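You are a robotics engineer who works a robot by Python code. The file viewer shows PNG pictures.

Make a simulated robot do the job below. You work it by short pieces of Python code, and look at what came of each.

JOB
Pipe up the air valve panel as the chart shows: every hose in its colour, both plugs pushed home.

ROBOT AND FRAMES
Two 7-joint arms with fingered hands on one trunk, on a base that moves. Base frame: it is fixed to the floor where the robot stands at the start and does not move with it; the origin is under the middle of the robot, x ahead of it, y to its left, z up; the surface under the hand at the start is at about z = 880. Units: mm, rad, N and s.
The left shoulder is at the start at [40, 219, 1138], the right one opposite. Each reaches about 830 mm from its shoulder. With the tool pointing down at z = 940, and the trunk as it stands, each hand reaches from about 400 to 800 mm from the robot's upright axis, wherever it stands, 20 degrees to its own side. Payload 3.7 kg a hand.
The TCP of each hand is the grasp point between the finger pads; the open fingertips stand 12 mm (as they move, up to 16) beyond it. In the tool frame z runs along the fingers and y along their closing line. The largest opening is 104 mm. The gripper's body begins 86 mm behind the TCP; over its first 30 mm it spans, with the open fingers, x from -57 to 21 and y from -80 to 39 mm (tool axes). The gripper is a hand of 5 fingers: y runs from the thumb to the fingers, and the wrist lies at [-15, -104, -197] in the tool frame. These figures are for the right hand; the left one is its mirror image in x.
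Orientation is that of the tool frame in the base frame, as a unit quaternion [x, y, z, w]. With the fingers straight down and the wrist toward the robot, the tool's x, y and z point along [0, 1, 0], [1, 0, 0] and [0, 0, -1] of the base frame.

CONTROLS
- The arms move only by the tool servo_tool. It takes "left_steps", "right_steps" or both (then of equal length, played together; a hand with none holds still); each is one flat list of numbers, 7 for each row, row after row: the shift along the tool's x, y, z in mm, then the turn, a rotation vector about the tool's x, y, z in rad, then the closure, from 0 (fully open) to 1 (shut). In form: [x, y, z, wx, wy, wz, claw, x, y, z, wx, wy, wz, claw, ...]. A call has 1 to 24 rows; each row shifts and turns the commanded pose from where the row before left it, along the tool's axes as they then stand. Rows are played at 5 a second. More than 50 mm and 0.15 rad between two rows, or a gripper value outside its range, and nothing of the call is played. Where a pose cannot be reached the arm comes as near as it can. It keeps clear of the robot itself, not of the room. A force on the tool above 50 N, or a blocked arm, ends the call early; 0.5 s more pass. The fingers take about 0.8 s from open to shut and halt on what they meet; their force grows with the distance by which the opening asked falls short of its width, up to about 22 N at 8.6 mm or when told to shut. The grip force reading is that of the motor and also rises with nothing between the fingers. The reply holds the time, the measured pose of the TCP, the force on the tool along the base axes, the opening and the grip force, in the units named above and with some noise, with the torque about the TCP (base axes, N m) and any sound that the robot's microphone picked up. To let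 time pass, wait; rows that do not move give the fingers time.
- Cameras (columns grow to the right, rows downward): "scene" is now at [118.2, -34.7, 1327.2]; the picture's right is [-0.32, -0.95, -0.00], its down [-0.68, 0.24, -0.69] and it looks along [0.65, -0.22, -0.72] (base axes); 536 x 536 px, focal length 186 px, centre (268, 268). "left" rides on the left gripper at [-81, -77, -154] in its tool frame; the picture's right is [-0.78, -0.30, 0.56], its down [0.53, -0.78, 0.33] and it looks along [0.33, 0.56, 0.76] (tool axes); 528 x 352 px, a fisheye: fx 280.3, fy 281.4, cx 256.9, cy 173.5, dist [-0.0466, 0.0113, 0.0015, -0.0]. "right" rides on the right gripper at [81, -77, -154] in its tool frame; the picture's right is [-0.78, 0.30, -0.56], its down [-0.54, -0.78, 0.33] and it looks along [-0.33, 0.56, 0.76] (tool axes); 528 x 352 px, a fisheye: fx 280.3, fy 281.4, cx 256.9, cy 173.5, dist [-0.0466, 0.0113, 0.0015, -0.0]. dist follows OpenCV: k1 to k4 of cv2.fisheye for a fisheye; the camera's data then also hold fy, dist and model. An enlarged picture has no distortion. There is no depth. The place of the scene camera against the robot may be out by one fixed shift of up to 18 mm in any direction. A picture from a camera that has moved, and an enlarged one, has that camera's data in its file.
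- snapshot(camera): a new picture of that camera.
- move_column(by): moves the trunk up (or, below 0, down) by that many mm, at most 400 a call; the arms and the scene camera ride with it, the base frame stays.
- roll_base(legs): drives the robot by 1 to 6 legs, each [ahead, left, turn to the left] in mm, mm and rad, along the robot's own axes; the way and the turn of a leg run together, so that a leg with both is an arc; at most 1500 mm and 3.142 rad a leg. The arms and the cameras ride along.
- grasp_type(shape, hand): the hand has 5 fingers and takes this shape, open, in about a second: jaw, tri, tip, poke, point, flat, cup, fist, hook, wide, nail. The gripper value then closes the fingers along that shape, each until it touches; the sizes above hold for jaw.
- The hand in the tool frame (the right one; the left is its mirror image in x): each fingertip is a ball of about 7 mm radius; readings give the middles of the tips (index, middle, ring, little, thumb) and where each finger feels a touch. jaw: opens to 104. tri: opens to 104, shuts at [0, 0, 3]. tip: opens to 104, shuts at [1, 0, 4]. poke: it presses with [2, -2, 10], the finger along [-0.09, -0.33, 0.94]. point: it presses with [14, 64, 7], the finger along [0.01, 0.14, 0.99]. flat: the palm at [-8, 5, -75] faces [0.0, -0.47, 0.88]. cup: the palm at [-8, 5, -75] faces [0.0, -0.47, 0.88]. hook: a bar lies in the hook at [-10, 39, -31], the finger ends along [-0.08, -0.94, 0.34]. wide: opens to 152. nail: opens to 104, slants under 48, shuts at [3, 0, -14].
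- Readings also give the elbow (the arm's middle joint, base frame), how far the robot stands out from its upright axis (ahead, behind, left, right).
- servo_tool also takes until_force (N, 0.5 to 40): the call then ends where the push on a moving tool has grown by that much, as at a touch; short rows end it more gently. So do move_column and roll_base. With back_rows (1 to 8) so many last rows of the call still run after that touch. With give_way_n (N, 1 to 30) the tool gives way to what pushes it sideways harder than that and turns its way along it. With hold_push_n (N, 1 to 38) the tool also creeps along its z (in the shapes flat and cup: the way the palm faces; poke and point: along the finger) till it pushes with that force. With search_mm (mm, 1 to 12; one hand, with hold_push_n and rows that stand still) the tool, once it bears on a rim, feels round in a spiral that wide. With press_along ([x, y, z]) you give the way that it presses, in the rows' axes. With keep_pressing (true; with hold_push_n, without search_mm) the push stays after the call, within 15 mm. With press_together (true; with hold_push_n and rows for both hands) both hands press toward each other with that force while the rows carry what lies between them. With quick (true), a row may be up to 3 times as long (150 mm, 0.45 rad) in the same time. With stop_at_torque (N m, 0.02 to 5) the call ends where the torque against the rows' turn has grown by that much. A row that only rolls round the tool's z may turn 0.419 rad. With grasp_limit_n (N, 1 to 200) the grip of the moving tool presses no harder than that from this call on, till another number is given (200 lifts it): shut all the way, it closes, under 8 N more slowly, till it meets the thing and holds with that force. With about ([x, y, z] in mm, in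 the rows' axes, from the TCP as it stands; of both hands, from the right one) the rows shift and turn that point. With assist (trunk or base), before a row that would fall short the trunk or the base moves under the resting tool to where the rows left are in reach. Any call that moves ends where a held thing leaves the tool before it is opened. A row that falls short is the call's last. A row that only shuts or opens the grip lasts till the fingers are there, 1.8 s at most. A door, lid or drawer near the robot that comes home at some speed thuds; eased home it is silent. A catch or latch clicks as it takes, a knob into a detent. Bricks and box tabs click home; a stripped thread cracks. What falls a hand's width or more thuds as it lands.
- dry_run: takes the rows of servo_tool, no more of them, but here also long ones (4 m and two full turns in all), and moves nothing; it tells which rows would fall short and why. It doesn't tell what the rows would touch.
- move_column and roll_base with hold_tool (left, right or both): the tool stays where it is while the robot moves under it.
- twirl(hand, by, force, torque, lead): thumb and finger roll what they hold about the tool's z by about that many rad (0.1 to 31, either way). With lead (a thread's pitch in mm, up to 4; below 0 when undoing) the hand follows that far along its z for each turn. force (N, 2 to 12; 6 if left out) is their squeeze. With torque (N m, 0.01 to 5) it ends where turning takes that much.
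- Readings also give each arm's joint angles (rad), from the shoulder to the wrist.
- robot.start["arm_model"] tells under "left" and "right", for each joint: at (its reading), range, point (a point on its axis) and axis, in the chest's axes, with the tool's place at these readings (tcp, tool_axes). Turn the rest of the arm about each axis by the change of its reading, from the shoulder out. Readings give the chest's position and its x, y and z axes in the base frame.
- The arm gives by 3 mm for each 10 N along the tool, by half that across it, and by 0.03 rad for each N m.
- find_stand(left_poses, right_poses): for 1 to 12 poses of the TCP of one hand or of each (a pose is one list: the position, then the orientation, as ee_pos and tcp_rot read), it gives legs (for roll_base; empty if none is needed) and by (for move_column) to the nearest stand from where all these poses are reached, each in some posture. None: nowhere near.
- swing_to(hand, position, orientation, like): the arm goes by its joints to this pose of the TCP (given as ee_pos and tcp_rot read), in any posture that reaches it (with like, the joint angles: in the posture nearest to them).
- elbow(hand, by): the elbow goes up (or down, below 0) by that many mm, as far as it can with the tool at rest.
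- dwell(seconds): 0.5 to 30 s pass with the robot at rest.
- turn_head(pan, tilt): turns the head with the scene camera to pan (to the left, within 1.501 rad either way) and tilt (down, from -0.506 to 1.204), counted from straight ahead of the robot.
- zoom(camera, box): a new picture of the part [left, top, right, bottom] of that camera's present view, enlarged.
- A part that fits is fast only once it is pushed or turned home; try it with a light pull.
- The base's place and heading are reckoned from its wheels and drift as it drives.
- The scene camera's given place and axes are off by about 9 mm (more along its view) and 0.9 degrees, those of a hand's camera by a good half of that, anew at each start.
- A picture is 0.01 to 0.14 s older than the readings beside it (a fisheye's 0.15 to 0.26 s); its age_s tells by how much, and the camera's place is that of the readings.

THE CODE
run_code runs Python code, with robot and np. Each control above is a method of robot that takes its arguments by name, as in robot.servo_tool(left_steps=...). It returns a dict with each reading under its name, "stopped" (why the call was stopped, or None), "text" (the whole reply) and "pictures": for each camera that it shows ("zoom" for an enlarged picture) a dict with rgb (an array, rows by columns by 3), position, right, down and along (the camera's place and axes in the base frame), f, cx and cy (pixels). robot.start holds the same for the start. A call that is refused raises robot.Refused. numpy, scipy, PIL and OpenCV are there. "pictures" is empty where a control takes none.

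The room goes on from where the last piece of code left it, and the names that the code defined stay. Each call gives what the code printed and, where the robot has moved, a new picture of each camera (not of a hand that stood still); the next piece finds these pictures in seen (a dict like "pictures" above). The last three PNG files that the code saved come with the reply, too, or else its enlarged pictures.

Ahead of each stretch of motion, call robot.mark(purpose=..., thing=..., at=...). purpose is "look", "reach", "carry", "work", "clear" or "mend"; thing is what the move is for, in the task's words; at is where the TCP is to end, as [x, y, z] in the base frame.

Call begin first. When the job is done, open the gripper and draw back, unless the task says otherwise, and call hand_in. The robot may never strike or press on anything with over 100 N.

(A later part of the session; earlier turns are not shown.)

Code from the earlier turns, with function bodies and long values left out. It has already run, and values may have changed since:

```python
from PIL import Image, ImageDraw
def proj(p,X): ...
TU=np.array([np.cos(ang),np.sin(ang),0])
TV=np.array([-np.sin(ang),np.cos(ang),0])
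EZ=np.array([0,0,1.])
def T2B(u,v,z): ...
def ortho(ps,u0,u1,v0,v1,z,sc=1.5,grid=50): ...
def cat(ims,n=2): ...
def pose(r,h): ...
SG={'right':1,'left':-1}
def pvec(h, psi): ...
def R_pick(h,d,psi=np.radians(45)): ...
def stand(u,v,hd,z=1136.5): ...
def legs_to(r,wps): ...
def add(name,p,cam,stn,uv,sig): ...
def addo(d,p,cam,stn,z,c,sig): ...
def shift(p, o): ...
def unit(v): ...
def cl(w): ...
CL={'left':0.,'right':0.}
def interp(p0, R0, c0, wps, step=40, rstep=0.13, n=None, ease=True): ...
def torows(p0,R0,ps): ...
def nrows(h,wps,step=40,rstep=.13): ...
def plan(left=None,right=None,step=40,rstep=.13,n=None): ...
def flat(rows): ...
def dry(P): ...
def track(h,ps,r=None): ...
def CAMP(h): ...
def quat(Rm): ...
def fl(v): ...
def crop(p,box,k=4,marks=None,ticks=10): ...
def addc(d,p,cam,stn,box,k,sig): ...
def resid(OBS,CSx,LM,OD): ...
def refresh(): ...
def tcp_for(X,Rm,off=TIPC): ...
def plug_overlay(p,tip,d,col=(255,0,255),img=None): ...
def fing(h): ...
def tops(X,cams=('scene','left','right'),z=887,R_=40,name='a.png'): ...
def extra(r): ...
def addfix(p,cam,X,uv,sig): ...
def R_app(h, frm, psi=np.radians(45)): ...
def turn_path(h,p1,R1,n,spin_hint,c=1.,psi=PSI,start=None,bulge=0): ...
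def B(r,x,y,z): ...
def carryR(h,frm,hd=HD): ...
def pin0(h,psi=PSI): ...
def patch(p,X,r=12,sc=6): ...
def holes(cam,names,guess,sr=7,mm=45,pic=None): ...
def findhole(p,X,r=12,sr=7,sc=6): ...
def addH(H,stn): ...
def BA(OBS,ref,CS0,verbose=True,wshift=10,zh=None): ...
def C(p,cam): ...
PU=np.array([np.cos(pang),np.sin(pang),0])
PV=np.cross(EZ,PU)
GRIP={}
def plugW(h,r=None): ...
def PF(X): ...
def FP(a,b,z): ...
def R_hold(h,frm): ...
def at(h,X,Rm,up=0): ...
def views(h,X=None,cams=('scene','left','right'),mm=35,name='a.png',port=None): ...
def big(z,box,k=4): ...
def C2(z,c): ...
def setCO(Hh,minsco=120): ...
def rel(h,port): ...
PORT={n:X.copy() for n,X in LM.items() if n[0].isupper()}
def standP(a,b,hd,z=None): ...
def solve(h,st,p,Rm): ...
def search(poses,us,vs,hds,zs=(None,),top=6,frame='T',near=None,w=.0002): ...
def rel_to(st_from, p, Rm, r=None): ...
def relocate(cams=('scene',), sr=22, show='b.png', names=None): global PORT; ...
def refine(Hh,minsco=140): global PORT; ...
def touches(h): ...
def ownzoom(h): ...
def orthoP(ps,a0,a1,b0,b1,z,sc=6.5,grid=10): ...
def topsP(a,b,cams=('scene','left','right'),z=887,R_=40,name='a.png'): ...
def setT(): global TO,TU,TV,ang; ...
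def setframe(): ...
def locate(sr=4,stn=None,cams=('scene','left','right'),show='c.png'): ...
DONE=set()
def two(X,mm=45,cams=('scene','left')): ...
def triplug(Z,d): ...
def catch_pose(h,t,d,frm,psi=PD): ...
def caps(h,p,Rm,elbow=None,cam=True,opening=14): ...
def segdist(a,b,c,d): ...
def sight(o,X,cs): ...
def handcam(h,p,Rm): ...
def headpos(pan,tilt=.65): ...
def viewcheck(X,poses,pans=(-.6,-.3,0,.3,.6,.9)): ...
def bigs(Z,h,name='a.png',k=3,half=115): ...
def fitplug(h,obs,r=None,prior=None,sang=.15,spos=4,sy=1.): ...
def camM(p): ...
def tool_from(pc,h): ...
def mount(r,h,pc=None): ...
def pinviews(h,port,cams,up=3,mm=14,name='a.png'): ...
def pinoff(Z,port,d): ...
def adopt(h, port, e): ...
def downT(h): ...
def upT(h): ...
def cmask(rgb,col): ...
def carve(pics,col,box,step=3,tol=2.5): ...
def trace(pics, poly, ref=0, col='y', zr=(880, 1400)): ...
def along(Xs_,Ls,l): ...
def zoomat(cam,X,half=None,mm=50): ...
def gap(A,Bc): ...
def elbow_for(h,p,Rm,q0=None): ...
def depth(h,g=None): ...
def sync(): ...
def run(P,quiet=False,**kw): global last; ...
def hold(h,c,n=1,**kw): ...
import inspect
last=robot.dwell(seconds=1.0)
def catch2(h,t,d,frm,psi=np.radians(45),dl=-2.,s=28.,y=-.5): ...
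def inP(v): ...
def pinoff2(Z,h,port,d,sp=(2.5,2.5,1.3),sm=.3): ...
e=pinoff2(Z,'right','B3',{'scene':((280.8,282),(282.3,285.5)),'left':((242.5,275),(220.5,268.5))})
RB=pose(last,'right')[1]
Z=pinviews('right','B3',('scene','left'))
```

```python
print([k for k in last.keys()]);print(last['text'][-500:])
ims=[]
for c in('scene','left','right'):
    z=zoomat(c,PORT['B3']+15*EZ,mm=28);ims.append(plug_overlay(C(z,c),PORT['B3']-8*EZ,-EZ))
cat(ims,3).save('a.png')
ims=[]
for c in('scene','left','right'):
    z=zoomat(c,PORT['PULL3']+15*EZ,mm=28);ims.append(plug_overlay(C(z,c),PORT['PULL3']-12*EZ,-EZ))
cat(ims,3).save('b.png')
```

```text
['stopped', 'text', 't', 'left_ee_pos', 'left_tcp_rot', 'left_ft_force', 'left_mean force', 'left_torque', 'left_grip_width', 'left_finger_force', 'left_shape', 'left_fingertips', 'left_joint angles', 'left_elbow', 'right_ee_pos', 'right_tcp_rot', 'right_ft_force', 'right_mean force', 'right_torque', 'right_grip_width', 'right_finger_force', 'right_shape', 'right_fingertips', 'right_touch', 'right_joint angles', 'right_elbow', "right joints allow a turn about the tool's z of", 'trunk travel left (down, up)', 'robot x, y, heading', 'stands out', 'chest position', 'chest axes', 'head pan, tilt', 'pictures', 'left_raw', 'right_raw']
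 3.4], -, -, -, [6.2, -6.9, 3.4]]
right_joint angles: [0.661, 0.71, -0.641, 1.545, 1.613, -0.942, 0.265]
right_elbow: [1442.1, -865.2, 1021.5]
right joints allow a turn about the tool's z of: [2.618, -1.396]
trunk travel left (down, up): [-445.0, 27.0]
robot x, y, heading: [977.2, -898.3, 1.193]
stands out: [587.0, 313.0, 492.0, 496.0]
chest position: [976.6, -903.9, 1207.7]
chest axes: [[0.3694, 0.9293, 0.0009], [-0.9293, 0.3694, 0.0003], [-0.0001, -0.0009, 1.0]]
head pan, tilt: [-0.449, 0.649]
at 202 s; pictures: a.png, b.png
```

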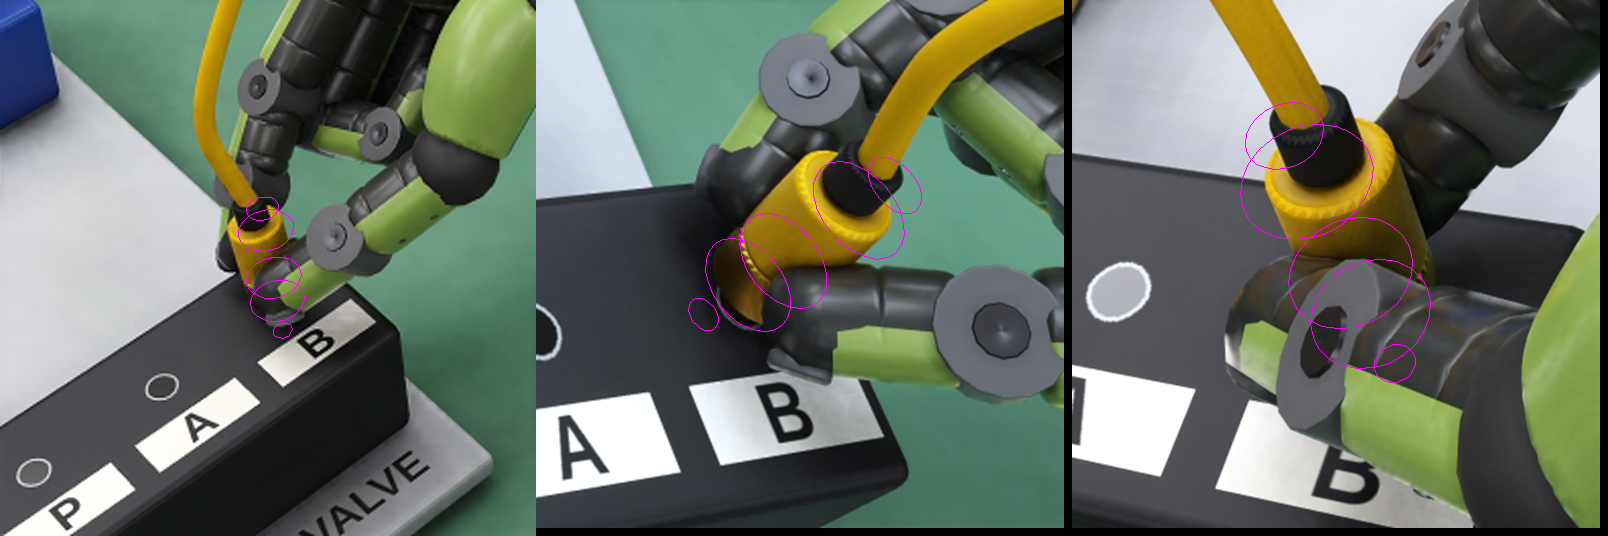

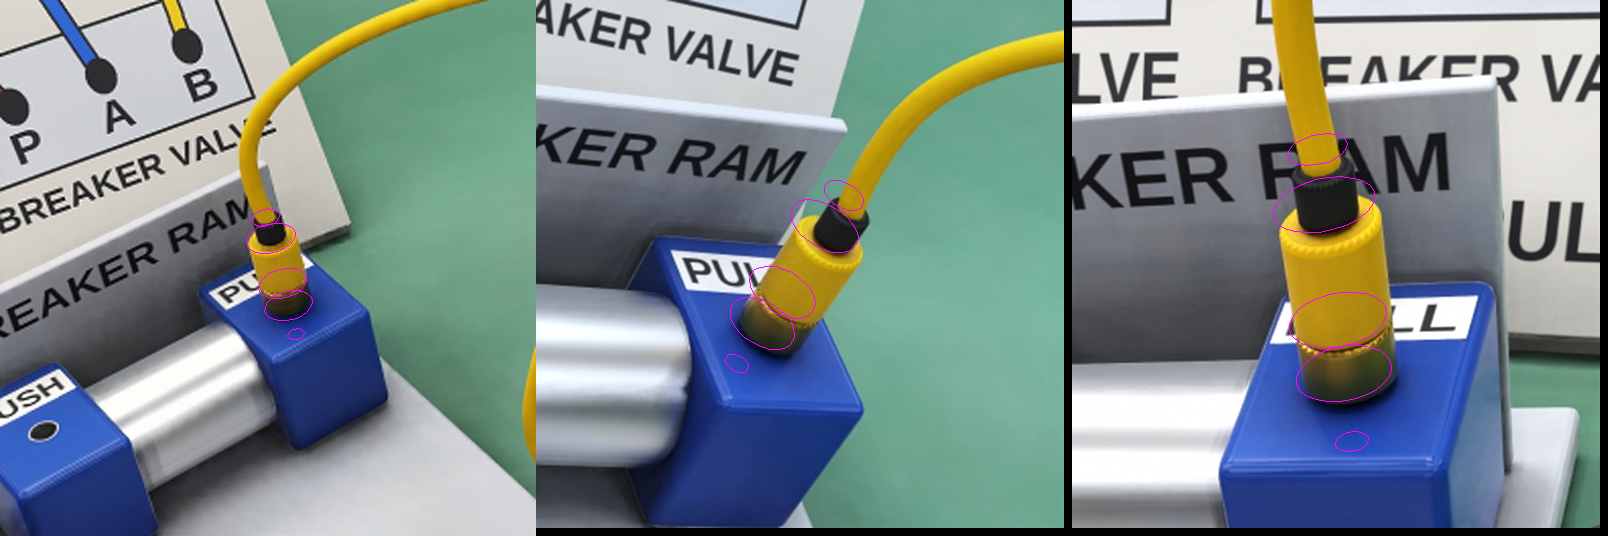

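```python
p,Rm=pose(last,'right');s=Rm.T@(-PV*.75+PU*.15)
last=robot.servo_tool(right_steps=flat([[*s,0,0,0,1.]]*4+[[0,0,0,0,0,0,1.]]*2),hold_push_n=23,press_along=downT('right'));print(extra(last));sync()
rel('right','B3');fing('right')
ims=[]
for c in('scene','left','right'):
    z=zoomat(c,PORT['B3']+15*EZ,mm=28);ims.append(plug_overlay(C(z,c),PORT['B3']-12*EZ,-EZ))
cat(ims,3).save('a.png')
```

```text
[]
   right B3 pin [  1.6   0.7 -18.9] tilt -0.6 1.1 F [ 0.9 -0.3 21.9]
  right tips [2.5, 10.4, 3.8] [10.3, -9.8, 2.5] touch [[2.8, 6.3, 4.4], None, None, None, [8.4, -6.2, 1.3]] w 8.2 ff 22.4 F [0.9, -0.4, 21.9]
at 204 s; pictures: scene, right, a.png
```

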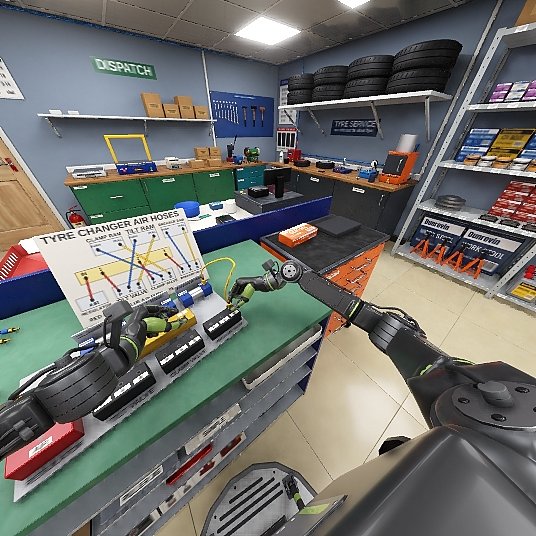

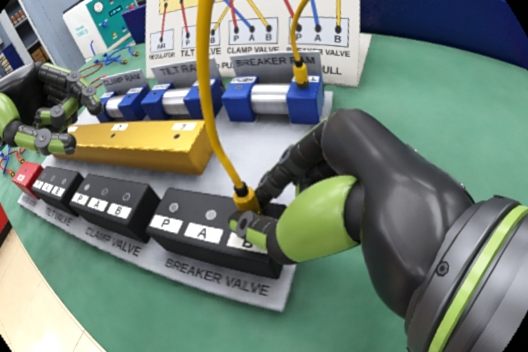

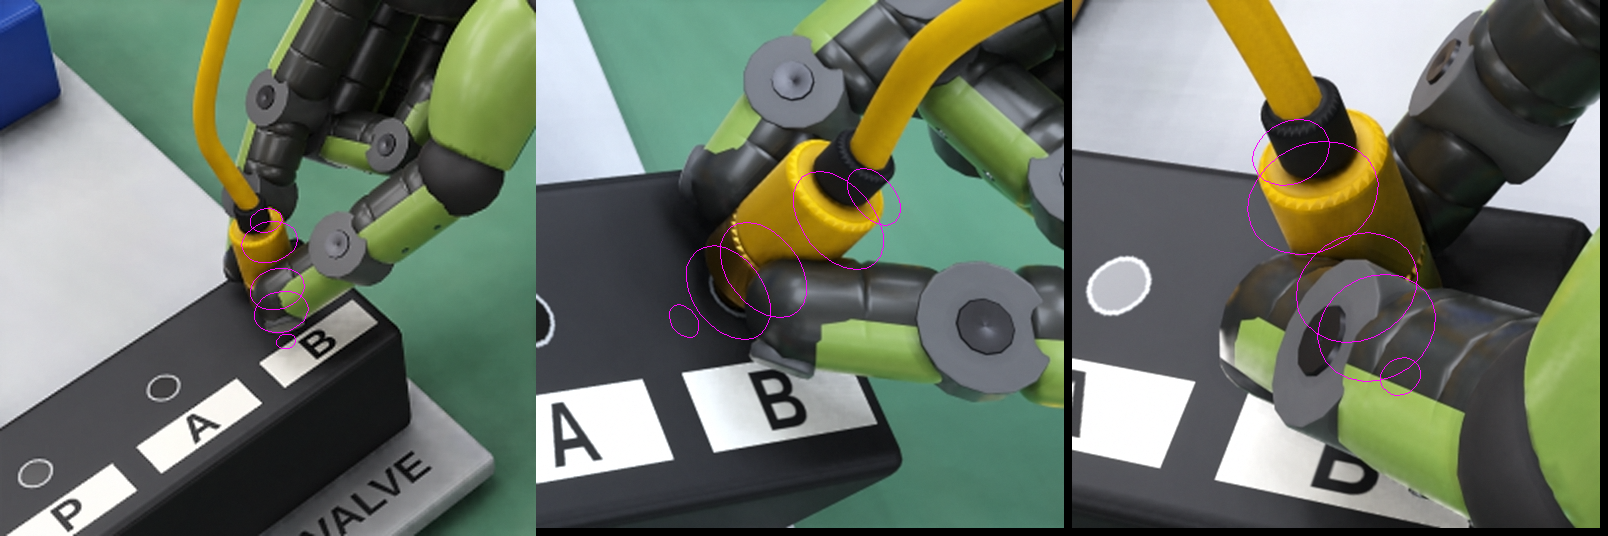

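```python
robot.mark(purpose='mend',thing='cocked yellow plug in BREAKER VALVE B',at=fl(pose(last,'right')[0]+9*EZ))
p,Rm=pose(last,'right');up=Rm.T@EZ
last=robot.servo_tool(right_steps=flat([[*(4*up),0,0,0,1.],[*(2*up),0,0,0,cl(21)],[*(4*up),0,0,0,cl(21)]]));CL['right']=cl(21);print(extra(last));sync()
rel('right','B3');fing('right')
ims=[];Z={}
for c in('scene','left','right'):
    z=zoomat(c,PORT['B3']+15*EZ,mm=28);Z[c]=z;ims.append(plug_overlay(C(z,c),PORT['B3']-8*EZ,-EZ))
cat(ims,3).save('a.png')
```

```text
[]
   right B3 pin [  0.4  -1.7 -20.7] tilt -0.1 0.4 F [-0.  -1.3  4.4]
  right tips [2.6, 15.4, 2.6] [4.4, -18.5, 3.0] touch [[-2.6, 15.1, 10.2], None, None, None, None] w 23.1 ff 0.0 F [-0.1, -1.3, 4.4]
at 205 s; pictures: scene, right, a.png
```

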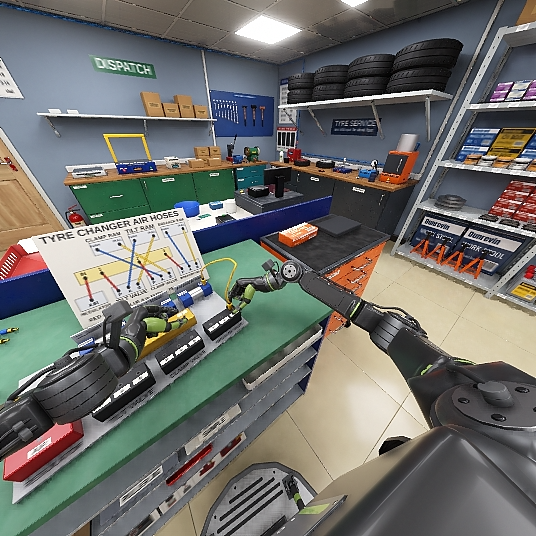

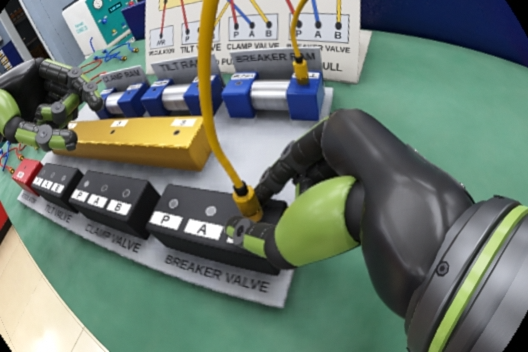

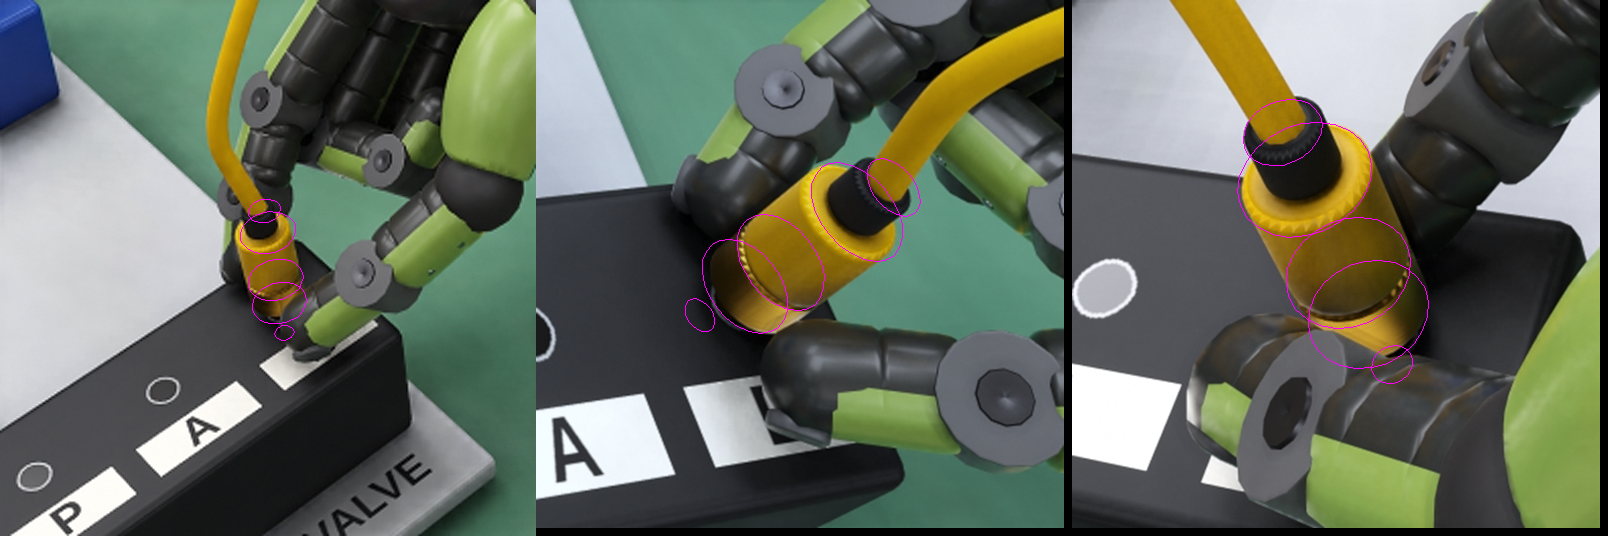

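```python
tB=PORT['B3']-8.5*EZ
p1,R1,n1=catch2('right',tB,-EZ,90,np.radians(42),dl=-1.,s=45.5,y=0)
robot.mark(purpose='reach',thing='shoulder of the yellow plug in BREAKER VALVE B',at=fl(p1))
p,Rm=pose(last,'right')
run(plan(right=[(p+10*EZ+1*PV,Rm,cl(22)),(p1,R1,cl(22))],step=12));fing('right');rel('right','B3')
Z=views('right',X=PORT['B3']+28*EZ,mm=28)
```

```text
right err [ 0.7 -0.4 -1.8] rot 0.011
  right tips [0.6, 20.1, 4.8] [0.6, -21.1, 2.1] touch None w 22.6 ff 0.0 F [0.2, 0.4, 0.1]
   right B3 pin [  0.9  -0.9 -10.3] tilt 0.3 -0.6 F [0.2 0.4 0.1]
views ['scene', 'left', 'right']
at 206 s; pictures: scene, right, a.png
```

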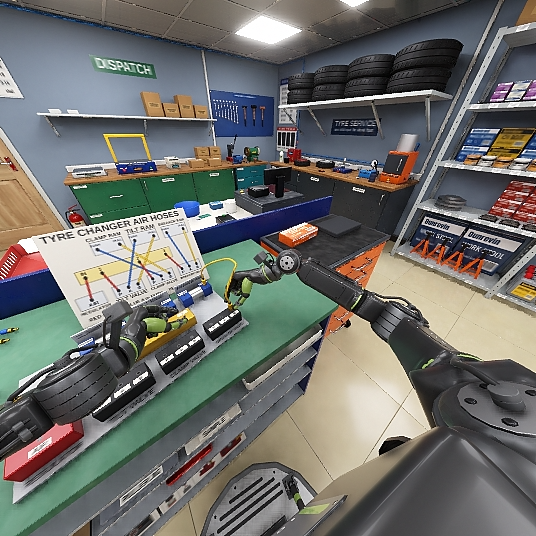

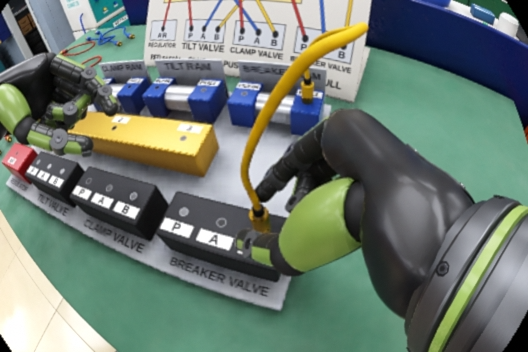

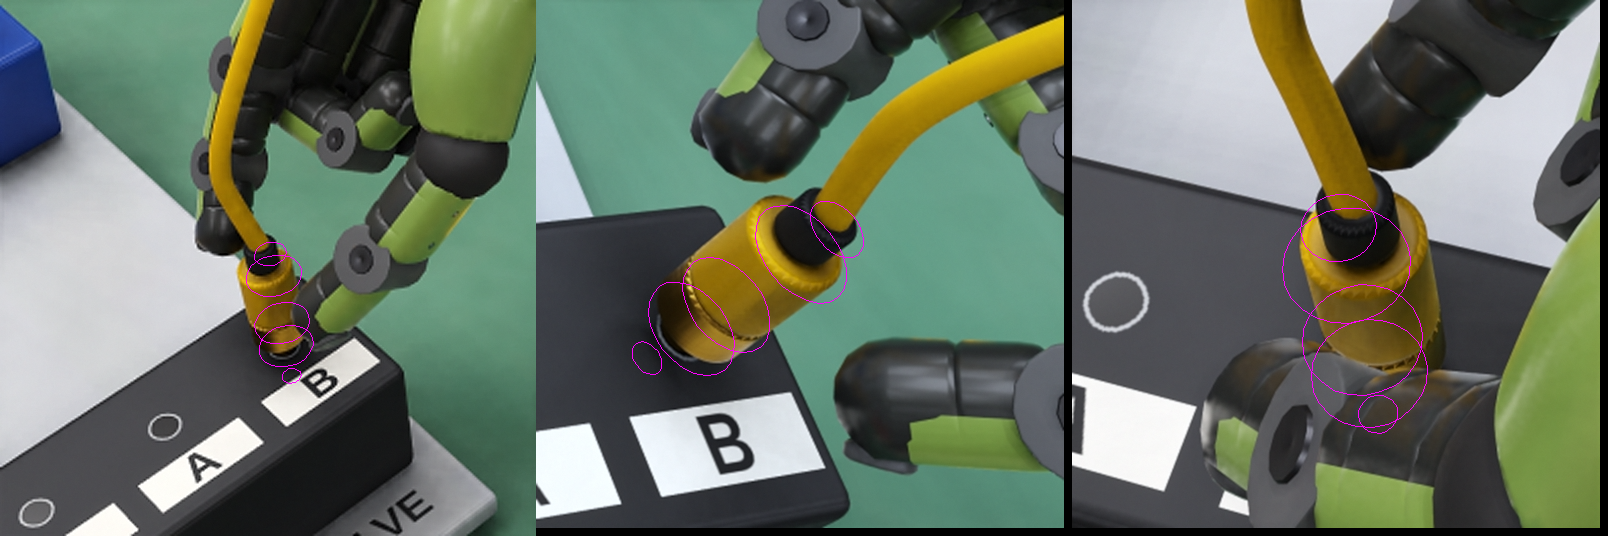

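```python
g0=GRIP['right']
fitplug('right',[(Z['scene'],'scene',39,(266,272)),(Z['scene'],'scene',47,(263,246)),(Z['right'],'right',39,(291,245)),(Z['right'],'right',47,(283,203)),(Z['left'],'left',39,(261,243)),(Z['left'],'left',47,(286,220))],sy=10,sang=.05)
depth('right')
t2,d2=plugW('right');top=t2-39*d2
p1,R1,n1=catch2('right',top-39*EZ,-EZ,90,np.radians(42),dl=-1.,s=45.,y=0)
print(inP(p1-pose(last,'right')[0]))
run({'right':[(p1,R1,cl(18))]});hold('right',1.,n=2);fing('right')
Z=views('right',X=PORT['B3']+28*EZ,mm=28)
```

```text
right tip [-30.7   1.3  36.9] centre [-10.5   2.   14.8] y0 -0.5 psi 42.4 side -1.2 res/sigma [ 1.  -0.2  0.4  1.6 -1.1  0.2 -1.   0.5 -0.9 -1.   1.2 -1.5]
   right depth offset -0.8 (+ is outward), grip 45.5 from tip, y 2.3
[-0.1  2.1 -0.6]
   right err [-0.2 -0.6 -0.4] rot 0.007
  right tips [1.3, 8.3, 3.2] [0.0, -9.0, 2.0] touch [[0.1, 5.3, 2.7], None, None, None, [-2.0, -4.6, 3.1]] w 9.1 ff 11.1 F [0.6, 0.3, 2.0]
views ['scene', 'left', 'right']
at 208 s; pictures: scene, right, a.png
```

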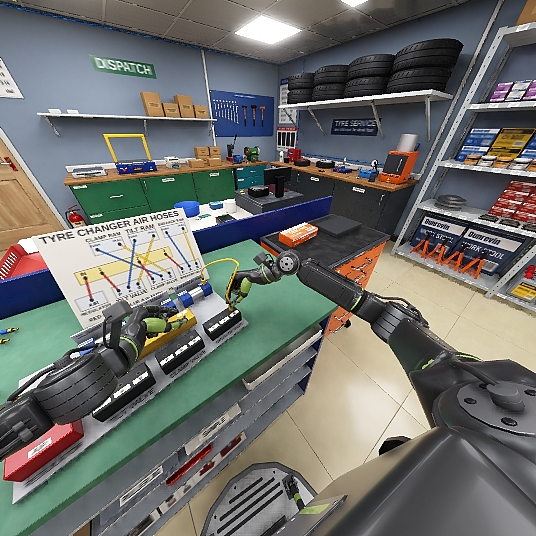

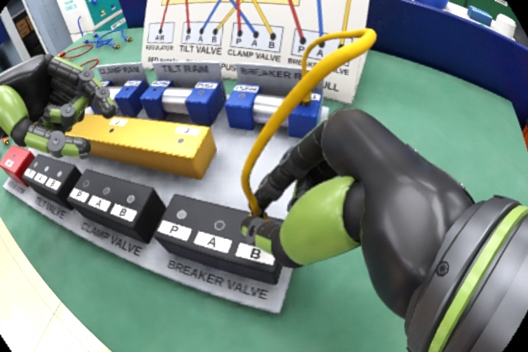

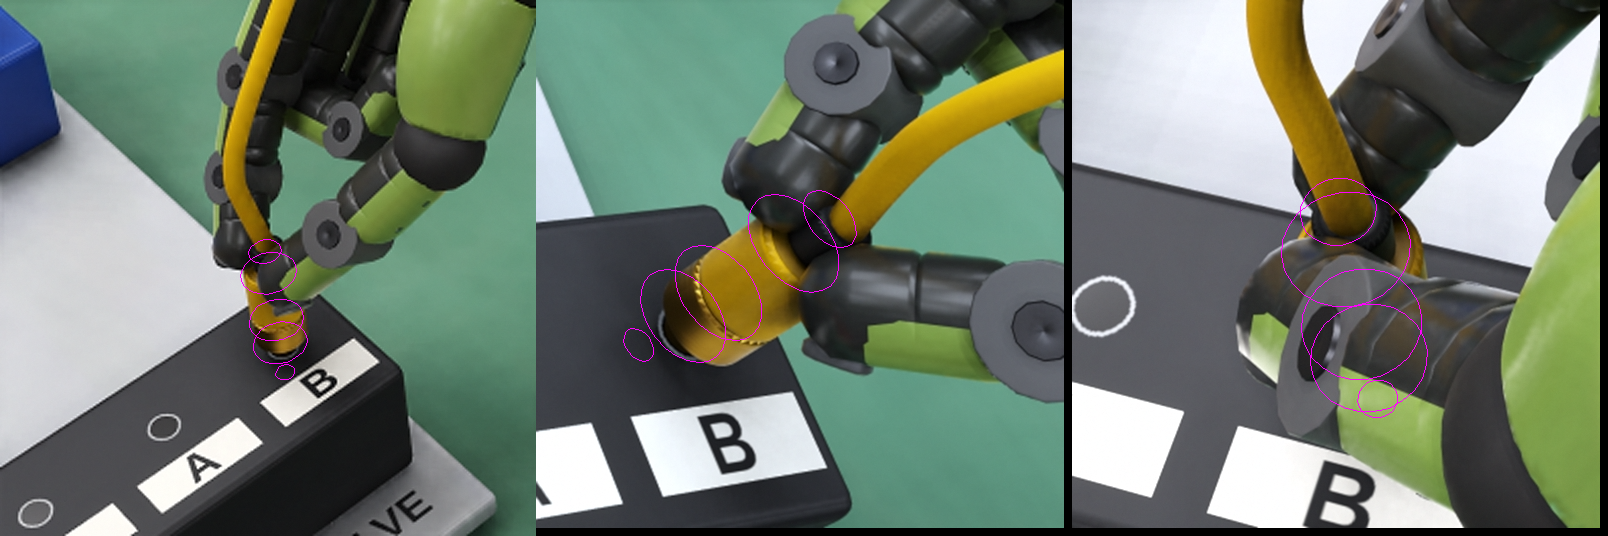

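```python
robot.mark(purpose='work',thing='yellow plug home in BREAKER VALVE B',at=fl(pose(last,'right')[0]-7*EZ))
hold('right',1.,n=8,hold_push_n=23,press_along=downT('right'));rel('right','B3');fing('right')
Z=views('right',X=PORT['B3']+22*EZ,mm=28)
```

```text
>> ['heard: snap']
   right B3 pin [  0.2   3.4 -18.1] tilt -0.4 1.3 F [ 0.5 -2.  22.8]
  right tips [3.0, 7.0, 3.1] [3.0, -9.5, 2.4] touch [[1.2, 3.4, 4.6], None, None, None, [2.1, -4.6, 3.3]] w 6.2 ff 21.7 F [0.4, -2.0, 22.8]
views ['scene', 'left', 'right']
at 210 s; pictures: scene, right, a.png
```

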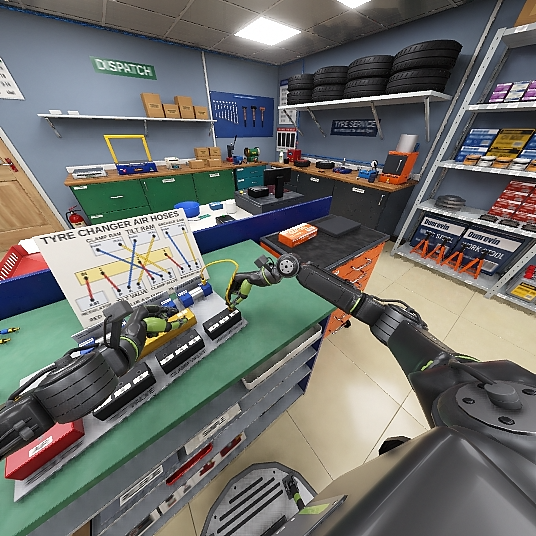

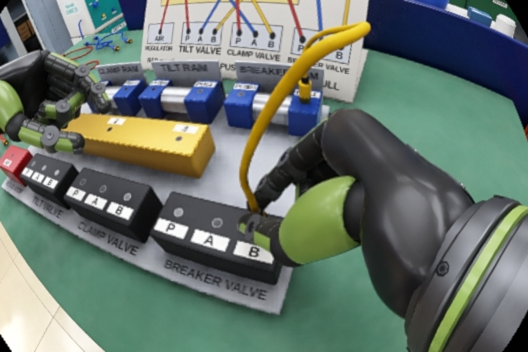

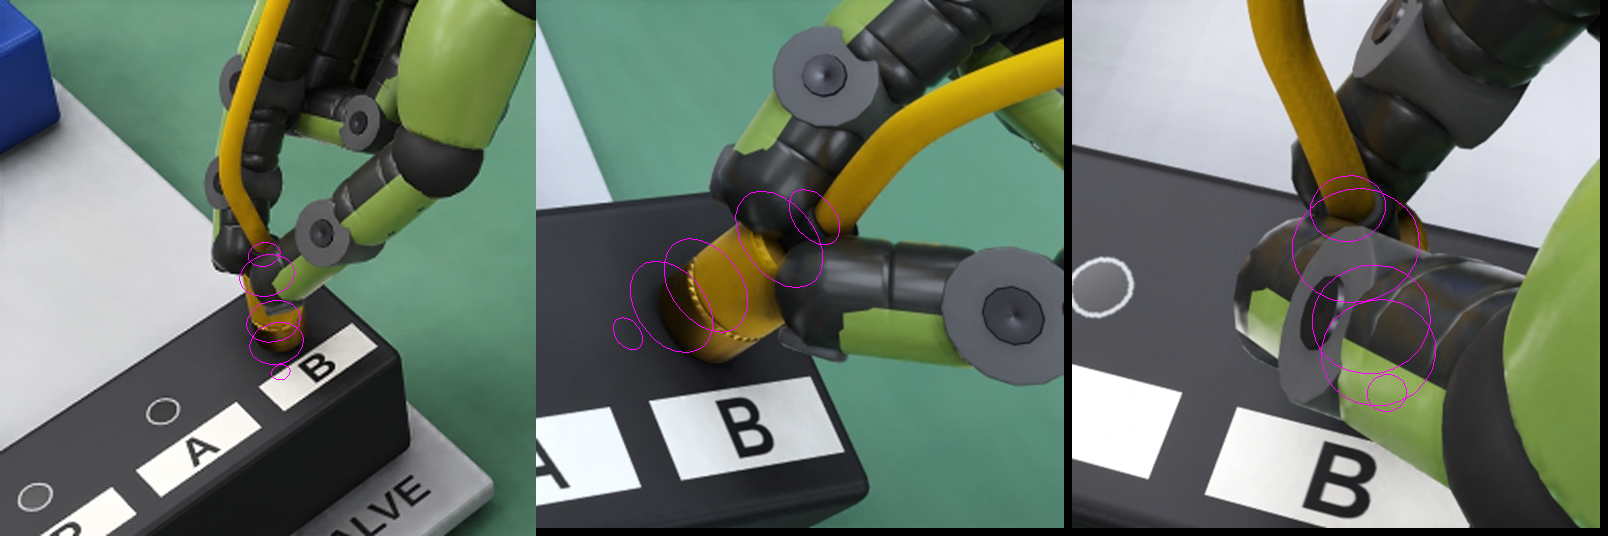

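```python
def shift(h,dv,c=1.,n=1,still=0,**kw):
    global last
    Rm=pose(last,h)[1];s=Rm.T@np.array(dv,float)/n
    last=robot.servo_tool(**{h+'_steps':flat([[*s,0,0,0,c]]*n+[[0,0,0,0,0,0,c]]*still)},**kw);CL[h]=c
    if extra(last): print('  >>',extra(last))
    sync();return last
def Fz(h): return last.get(h+'_mean force',last[h+'_ft_force'])[2]
robot.mark(purpose='work',thing='light pull on the yellow plug in BREAKER VALVE B',at=fl(pose(last,'right')[0]+6*EZ))
z0=pose(last,'right')[0][2]
shift('right',9*EZ,n=3,still=2);print(Fz('right'),pose(last,'right')[0][2]-z0)
d_up=max(0,(Fz('right')+4)*.5)
shift('right',d_up*EZ,n=2,still=2);print(d_up,Fz('right'),pose(last,'right')[0][2]-z0);fing('right')
Z=pinviews('right','B3',('scene','left'))
```

```text
11.17 1.4567750371899137
7.585 0.73 3.0594411148496192
  right tips [1.0, 7.7, 3.4] [0.6, -8.0, 2.0] touch [[-0.4, 4.1, 3.0], None, None, None, [-2.4, -4.4, 2.9]] w 6.6 ff 10.6 F [-0.8, 0.6, 1.6]
at 212 s; pictures: scene, a.png
```

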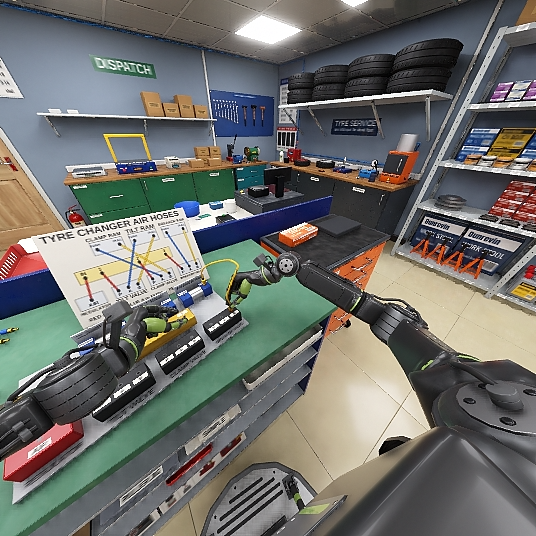

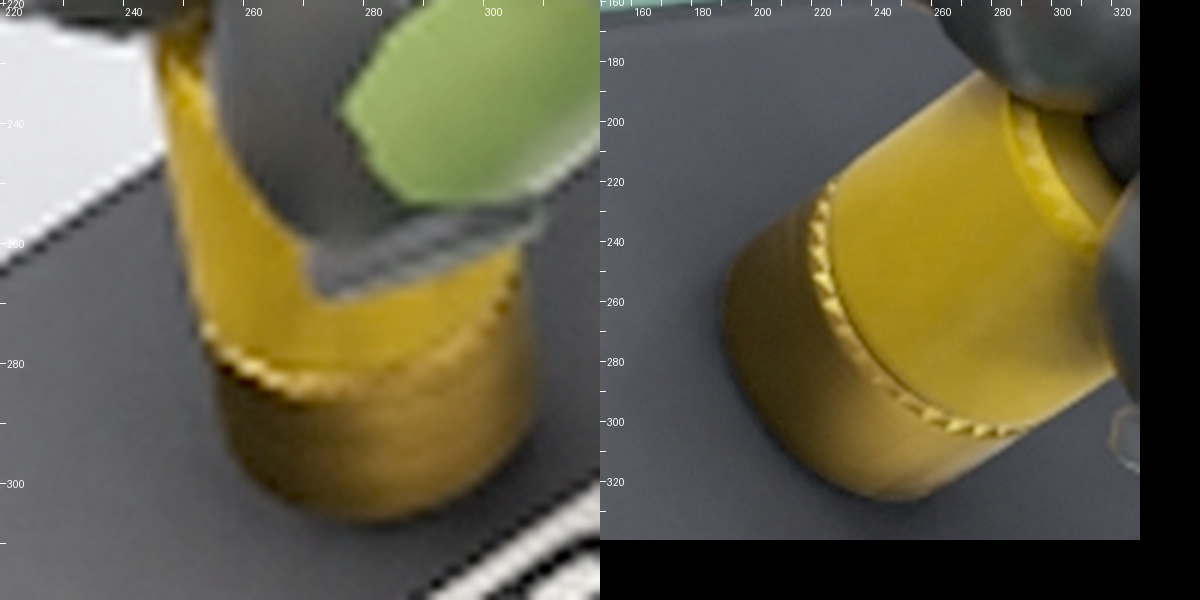

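```python
shift('right',4.5*EZ,n=2,still=2);print(Fz('right'),pose(last,'right')[0][2]-z0);fing('right')
Z=pinviews('right','B3',('scene','left'))
refresh()
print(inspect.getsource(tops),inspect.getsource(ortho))
```

```text
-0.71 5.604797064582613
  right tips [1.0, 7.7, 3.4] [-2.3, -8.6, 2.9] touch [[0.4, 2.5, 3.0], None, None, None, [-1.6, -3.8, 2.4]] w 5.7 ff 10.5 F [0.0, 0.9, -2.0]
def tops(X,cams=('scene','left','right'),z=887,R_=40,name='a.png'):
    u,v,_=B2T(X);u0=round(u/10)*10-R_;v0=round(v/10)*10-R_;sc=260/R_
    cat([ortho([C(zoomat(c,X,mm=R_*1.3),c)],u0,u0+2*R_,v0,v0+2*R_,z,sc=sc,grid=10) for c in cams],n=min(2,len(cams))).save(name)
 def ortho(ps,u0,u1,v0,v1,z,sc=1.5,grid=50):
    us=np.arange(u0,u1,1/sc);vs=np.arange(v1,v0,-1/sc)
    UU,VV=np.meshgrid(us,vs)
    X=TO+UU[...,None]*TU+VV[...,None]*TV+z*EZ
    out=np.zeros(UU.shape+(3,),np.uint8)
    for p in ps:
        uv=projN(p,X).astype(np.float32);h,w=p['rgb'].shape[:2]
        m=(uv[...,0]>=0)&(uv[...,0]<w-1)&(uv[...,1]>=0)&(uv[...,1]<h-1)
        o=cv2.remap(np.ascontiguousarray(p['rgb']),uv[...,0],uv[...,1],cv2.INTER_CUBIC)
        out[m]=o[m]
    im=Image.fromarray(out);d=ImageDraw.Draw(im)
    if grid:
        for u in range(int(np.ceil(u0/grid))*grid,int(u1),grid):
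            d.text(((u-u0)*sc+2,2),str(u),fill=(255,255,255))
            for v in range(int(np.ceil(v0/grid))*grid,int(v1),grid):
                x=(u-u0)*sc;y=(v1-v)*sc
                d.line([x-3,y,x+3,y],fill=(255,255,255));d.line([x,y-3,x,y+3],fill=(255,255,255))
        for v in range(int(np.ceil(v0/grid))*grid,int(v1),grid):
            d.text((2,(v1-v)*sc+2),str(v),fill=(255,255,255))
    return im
at 213 s; pictures: scene, a.png
```

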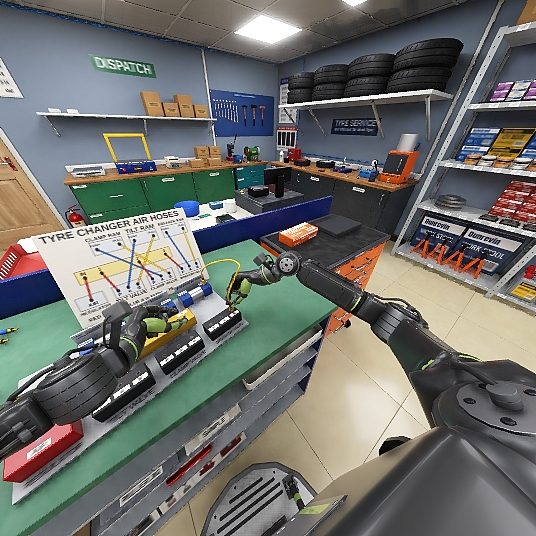

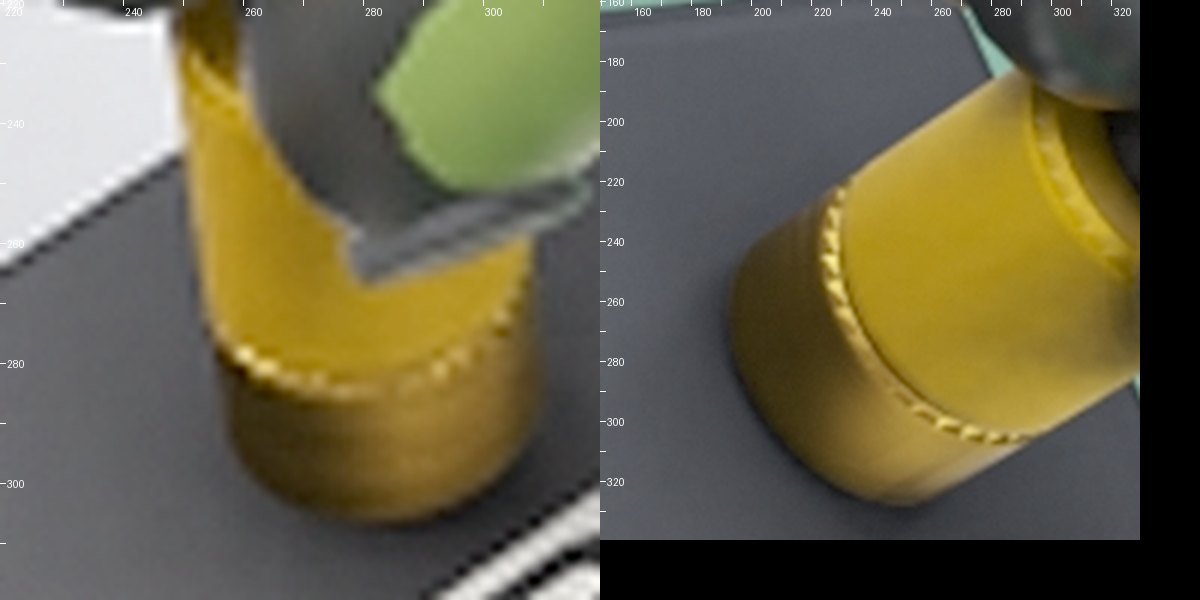

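```python
shift('right',3*EZ,n=1,still=2);print(Fz('right'));fing('right')
p,Rm=pose(last,'right')
robot.mark(purpose='clear',thing='yellow hose, both plugs home',at=fl(p+75*PU+30*EZ-15*PV))
run({'right':[(p,Rm,cl(24))]+[(p+a*PU+z*EZ+b*PV,Rm,cl(27)) for a,b,z in[(18,0,3),(45,-5,12),(75,-15,30)]]});fing('right')
DONE.add('B3')
z=zoomat('scene',FP(435,70,1010),mm=140);Image.fromarray(z['rgb']).resize((700,700)).save('a.png')
last=robot.turn_head(pan=.75,tilt=.6);sync();refresh()
zs=[C(zoomat('scene',T2B(u,v,887),mm=130),'scene') for u in(60,300) for v in(130,330,520)]
ortho(zs,-40,480,0,640,885,sc=1.7).save('b.png')
```

```text
-0.7
  right tips [1.3, 6.1, 4.2] [-2.3, -8.6, 2.9] touch [[-3.7, 3.8, 4.1], None, None, None, [-4.2, -3.2, 2.9]] w 5.5 ff 10.6 F [-1.1, -1.0, -0.3]
   right err [ 0.8 -0.1  1.3] rot 0.003
  right tips [-0.3, 19.9, 4.3] [0.2, -20.9, 3.0] touch None w 28.4 ff 0.0 F [-0.7, 0.5, -0.2]
at 218 s; pictures: scene, right, a.png, b.png
```

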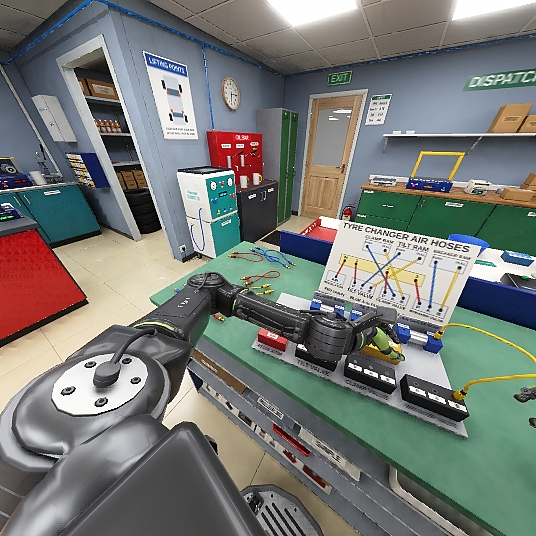

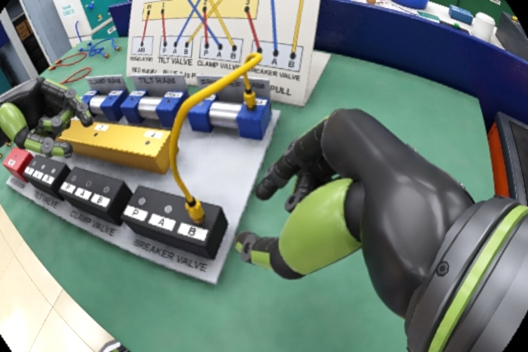

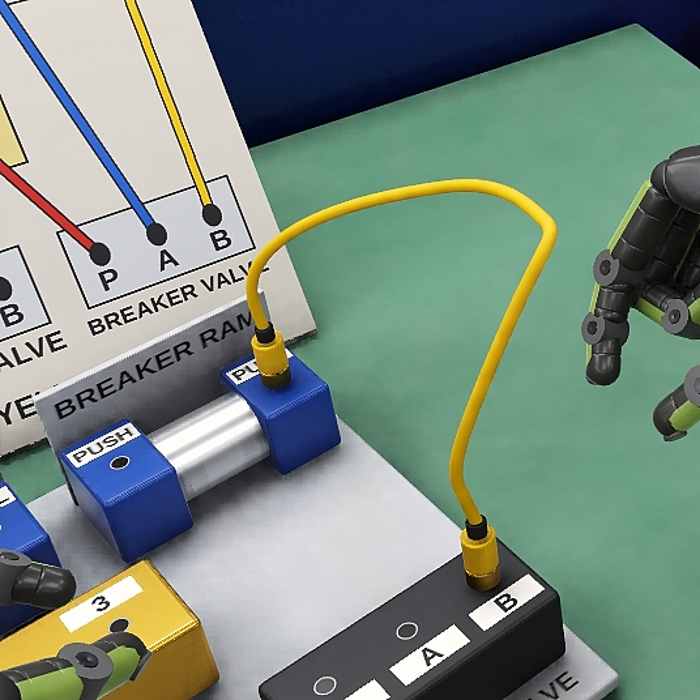

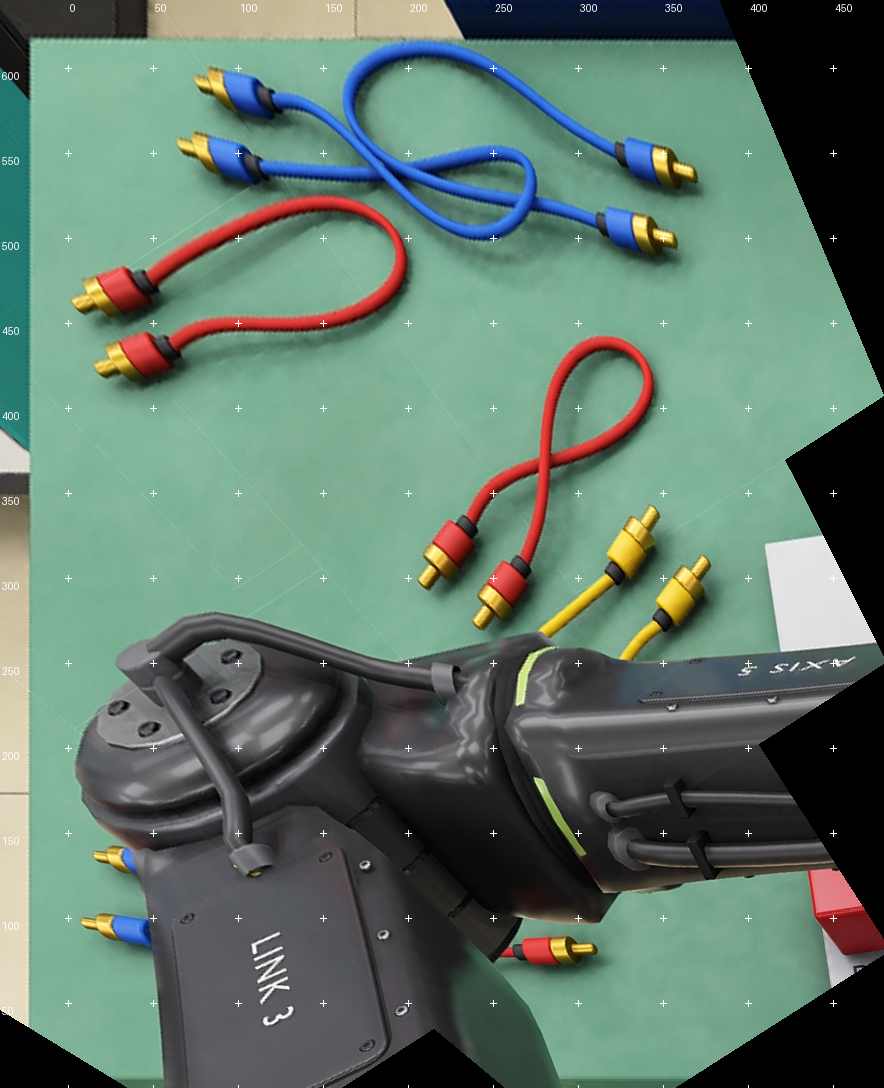

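```python
def Td(du,dv): return unit(du*TU+dv*TV)
def pickpose(h,tip,d,psi=np.radians(45),s=29,up=0):
    Rm=R_pick(h,d,psi);pt=pvec(h,psi);n=unit(np.cross([0,1.,0],pt));n*=np.sign(n[2])
    tc=np.array([.6*SG[h],0,3.8]);X=np.array(tip,float)-s*unit(np.array([d[0],d[1],0]));p=X-Rm@tc
    p[2]=880+np.interp(np.degrees(psi),[38,45,52,90],[13.5,11.5,9.5,13])+up
    return p,Rm
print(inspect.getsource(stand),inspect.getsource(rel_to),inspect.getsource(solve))
for psi in (45,55,65):
    pk=pickpose('right',T2B(365,532,887),Td(.95,-.3),np.radians(psi))
    hi=(T2B(330,230,1270),R_app('right',75,np.radians(psi)));lo=(T2B(330,200,985),R_app('right',50));
    lc=(T2B(280,230,985),R_app('left',-70));lh=(T2B(250,220,1270),R_app('left',-70))
    print(psi)
    o=search([('right',*pk),('right',*hi),('right',*lo),('left',*lc),('left',*lh)],range(100,451,70),(-320,),(85,100,115,130),zs=(1207,1130),top=4)
```

```text
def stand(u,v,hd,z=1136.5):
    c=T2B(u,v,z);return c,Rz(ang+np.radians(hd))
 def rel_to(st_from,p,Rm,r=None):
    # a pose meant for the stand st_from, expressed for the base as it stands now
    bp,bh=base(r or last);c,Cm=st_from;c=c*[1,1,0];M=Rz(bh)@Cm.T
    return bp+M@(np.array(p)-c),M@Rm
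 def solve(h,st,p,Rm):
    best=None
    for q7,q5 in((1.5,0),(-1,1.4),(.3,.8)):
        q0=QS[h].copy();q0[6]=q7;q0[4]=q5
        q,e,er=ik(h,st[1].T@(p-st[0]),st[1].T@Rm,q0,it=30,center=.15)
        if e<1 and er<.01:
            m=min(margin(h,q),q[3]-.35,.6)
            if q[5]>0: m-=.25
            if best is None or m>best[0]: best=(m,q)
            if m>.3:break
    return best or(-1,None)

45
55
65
at 218 s; pictures: none, as the robot has not moved
```

```python
def table(poses,us,hds,v=-320,z=1207):
    for nm,(h,p,Rm) in poses.items():
        print(nm)
        for hd in hds:
            print('  hd',hd,' '.join('%5.2f'%solve(h,stand(u,v,hd,z),p,Rm)[0] for u in us))
us=range(0,501,70);print(list(us))
pk=pickpose('right',T2B(365,532,887),Td(.95,-.3),np.radians(52))
table({'pick':('right',*pk),'hi':('right',*hi),'lo':('right',*lo),'lc':('left',*lc),'lh':('left',*lh)},us,(70,85,100,115,130),z=1150)
```

```text
[0, 70, 140, 210, 280, 350, 420, 490]
pick
  hd 70 -1.00 -1.00 -1.00 -1.00 -1.00 -1.00 -1.00 -1.00
  hd 85 -1.00 -1.00 -1.00 -1.00 -1.00 -1.00 -1.00 -1.00
  hd 100 -1.00 -1.00 -1.00 -1.00 -1.00 -1.00 -1.00 -1.00
  hd 115 -1.00 -1.00 -1.00 -1.00 -1.00 -1.00 -1.00 -1.00
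  hd 130 -1.00 -1.00 -1.00 -1.00 -1.00 -1.00 -1.00 -1.00
hi
  hd 70  0.46  0.60  0.60  0.60  0.53  0.40  0.28  0.11
  hd 85  0.60  0.60  0.60  0.60  0.60  0.60  0.52  0.36
  hd 100  0.60  0.60  0.60  0.60  0.60  0.60  0.60  0.60
  hd 115  0.55  0.60  0.60  0.54  0.48  0.48  0.50  0.48
  hd 130  0.31  0.36  0.39  0.31  0.37  0.33  0.35  0.36
lo
  hd 70  0.60  0.60  0.60  0.60  0.53  0.36  0.18 -1.00
  hd 85  0.59  0.47  0.41  0.40  0.45  0.44  0.40  0.22
  hd 100  0.42  0.29  0.21  0.19  0.23  0.31  0.31  0.30
  hd 115  0.33  0.17  0.06 -1.00  0.03  0.12  0.22  0.27
  hd 130 -0.22  0.14 -1.00 -1.00 -1.00 -1.00  0.06  0.21
lc
  hd 70  0.32  0.34  0.30  0.32  0.26  0.19  0.19  0.24
  hd 85  0.07  0.26  0.44  0.45  0.49  0.41  0.38  0.42
  hd 100 -1.00 -1.00  0.20  0.38  0.56  0.60  0.60  0.60
  hd 115 -1.00 -1.00 -1.00  0.14  0.31  0.47  0.60  0.60
  hd 130 -1.00 -1.00 -1.00 -1.00  0.05  0.20  0.33  0.43
lh
  hd 70  0.11  0.04  0.05  0.08  0.11  0.14  0.22  0.30
  hd 85  0.07  0.25  0.18  0.15  0.17  0.23  0.30  0.34
  hd 100 -1.00  0.03  0.21  0.36  0.35  0.37  0.40  0.44
  hd 115 -1.00 -1.00 -1.00  0.14  0.30  0.44  0.57  0.58
  hd 130 -1.00 -1.00 -1.00 -1.00  0.04  0.16  0.27  0.33
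at 218 s; pictures: none, as the robot has not moved
```

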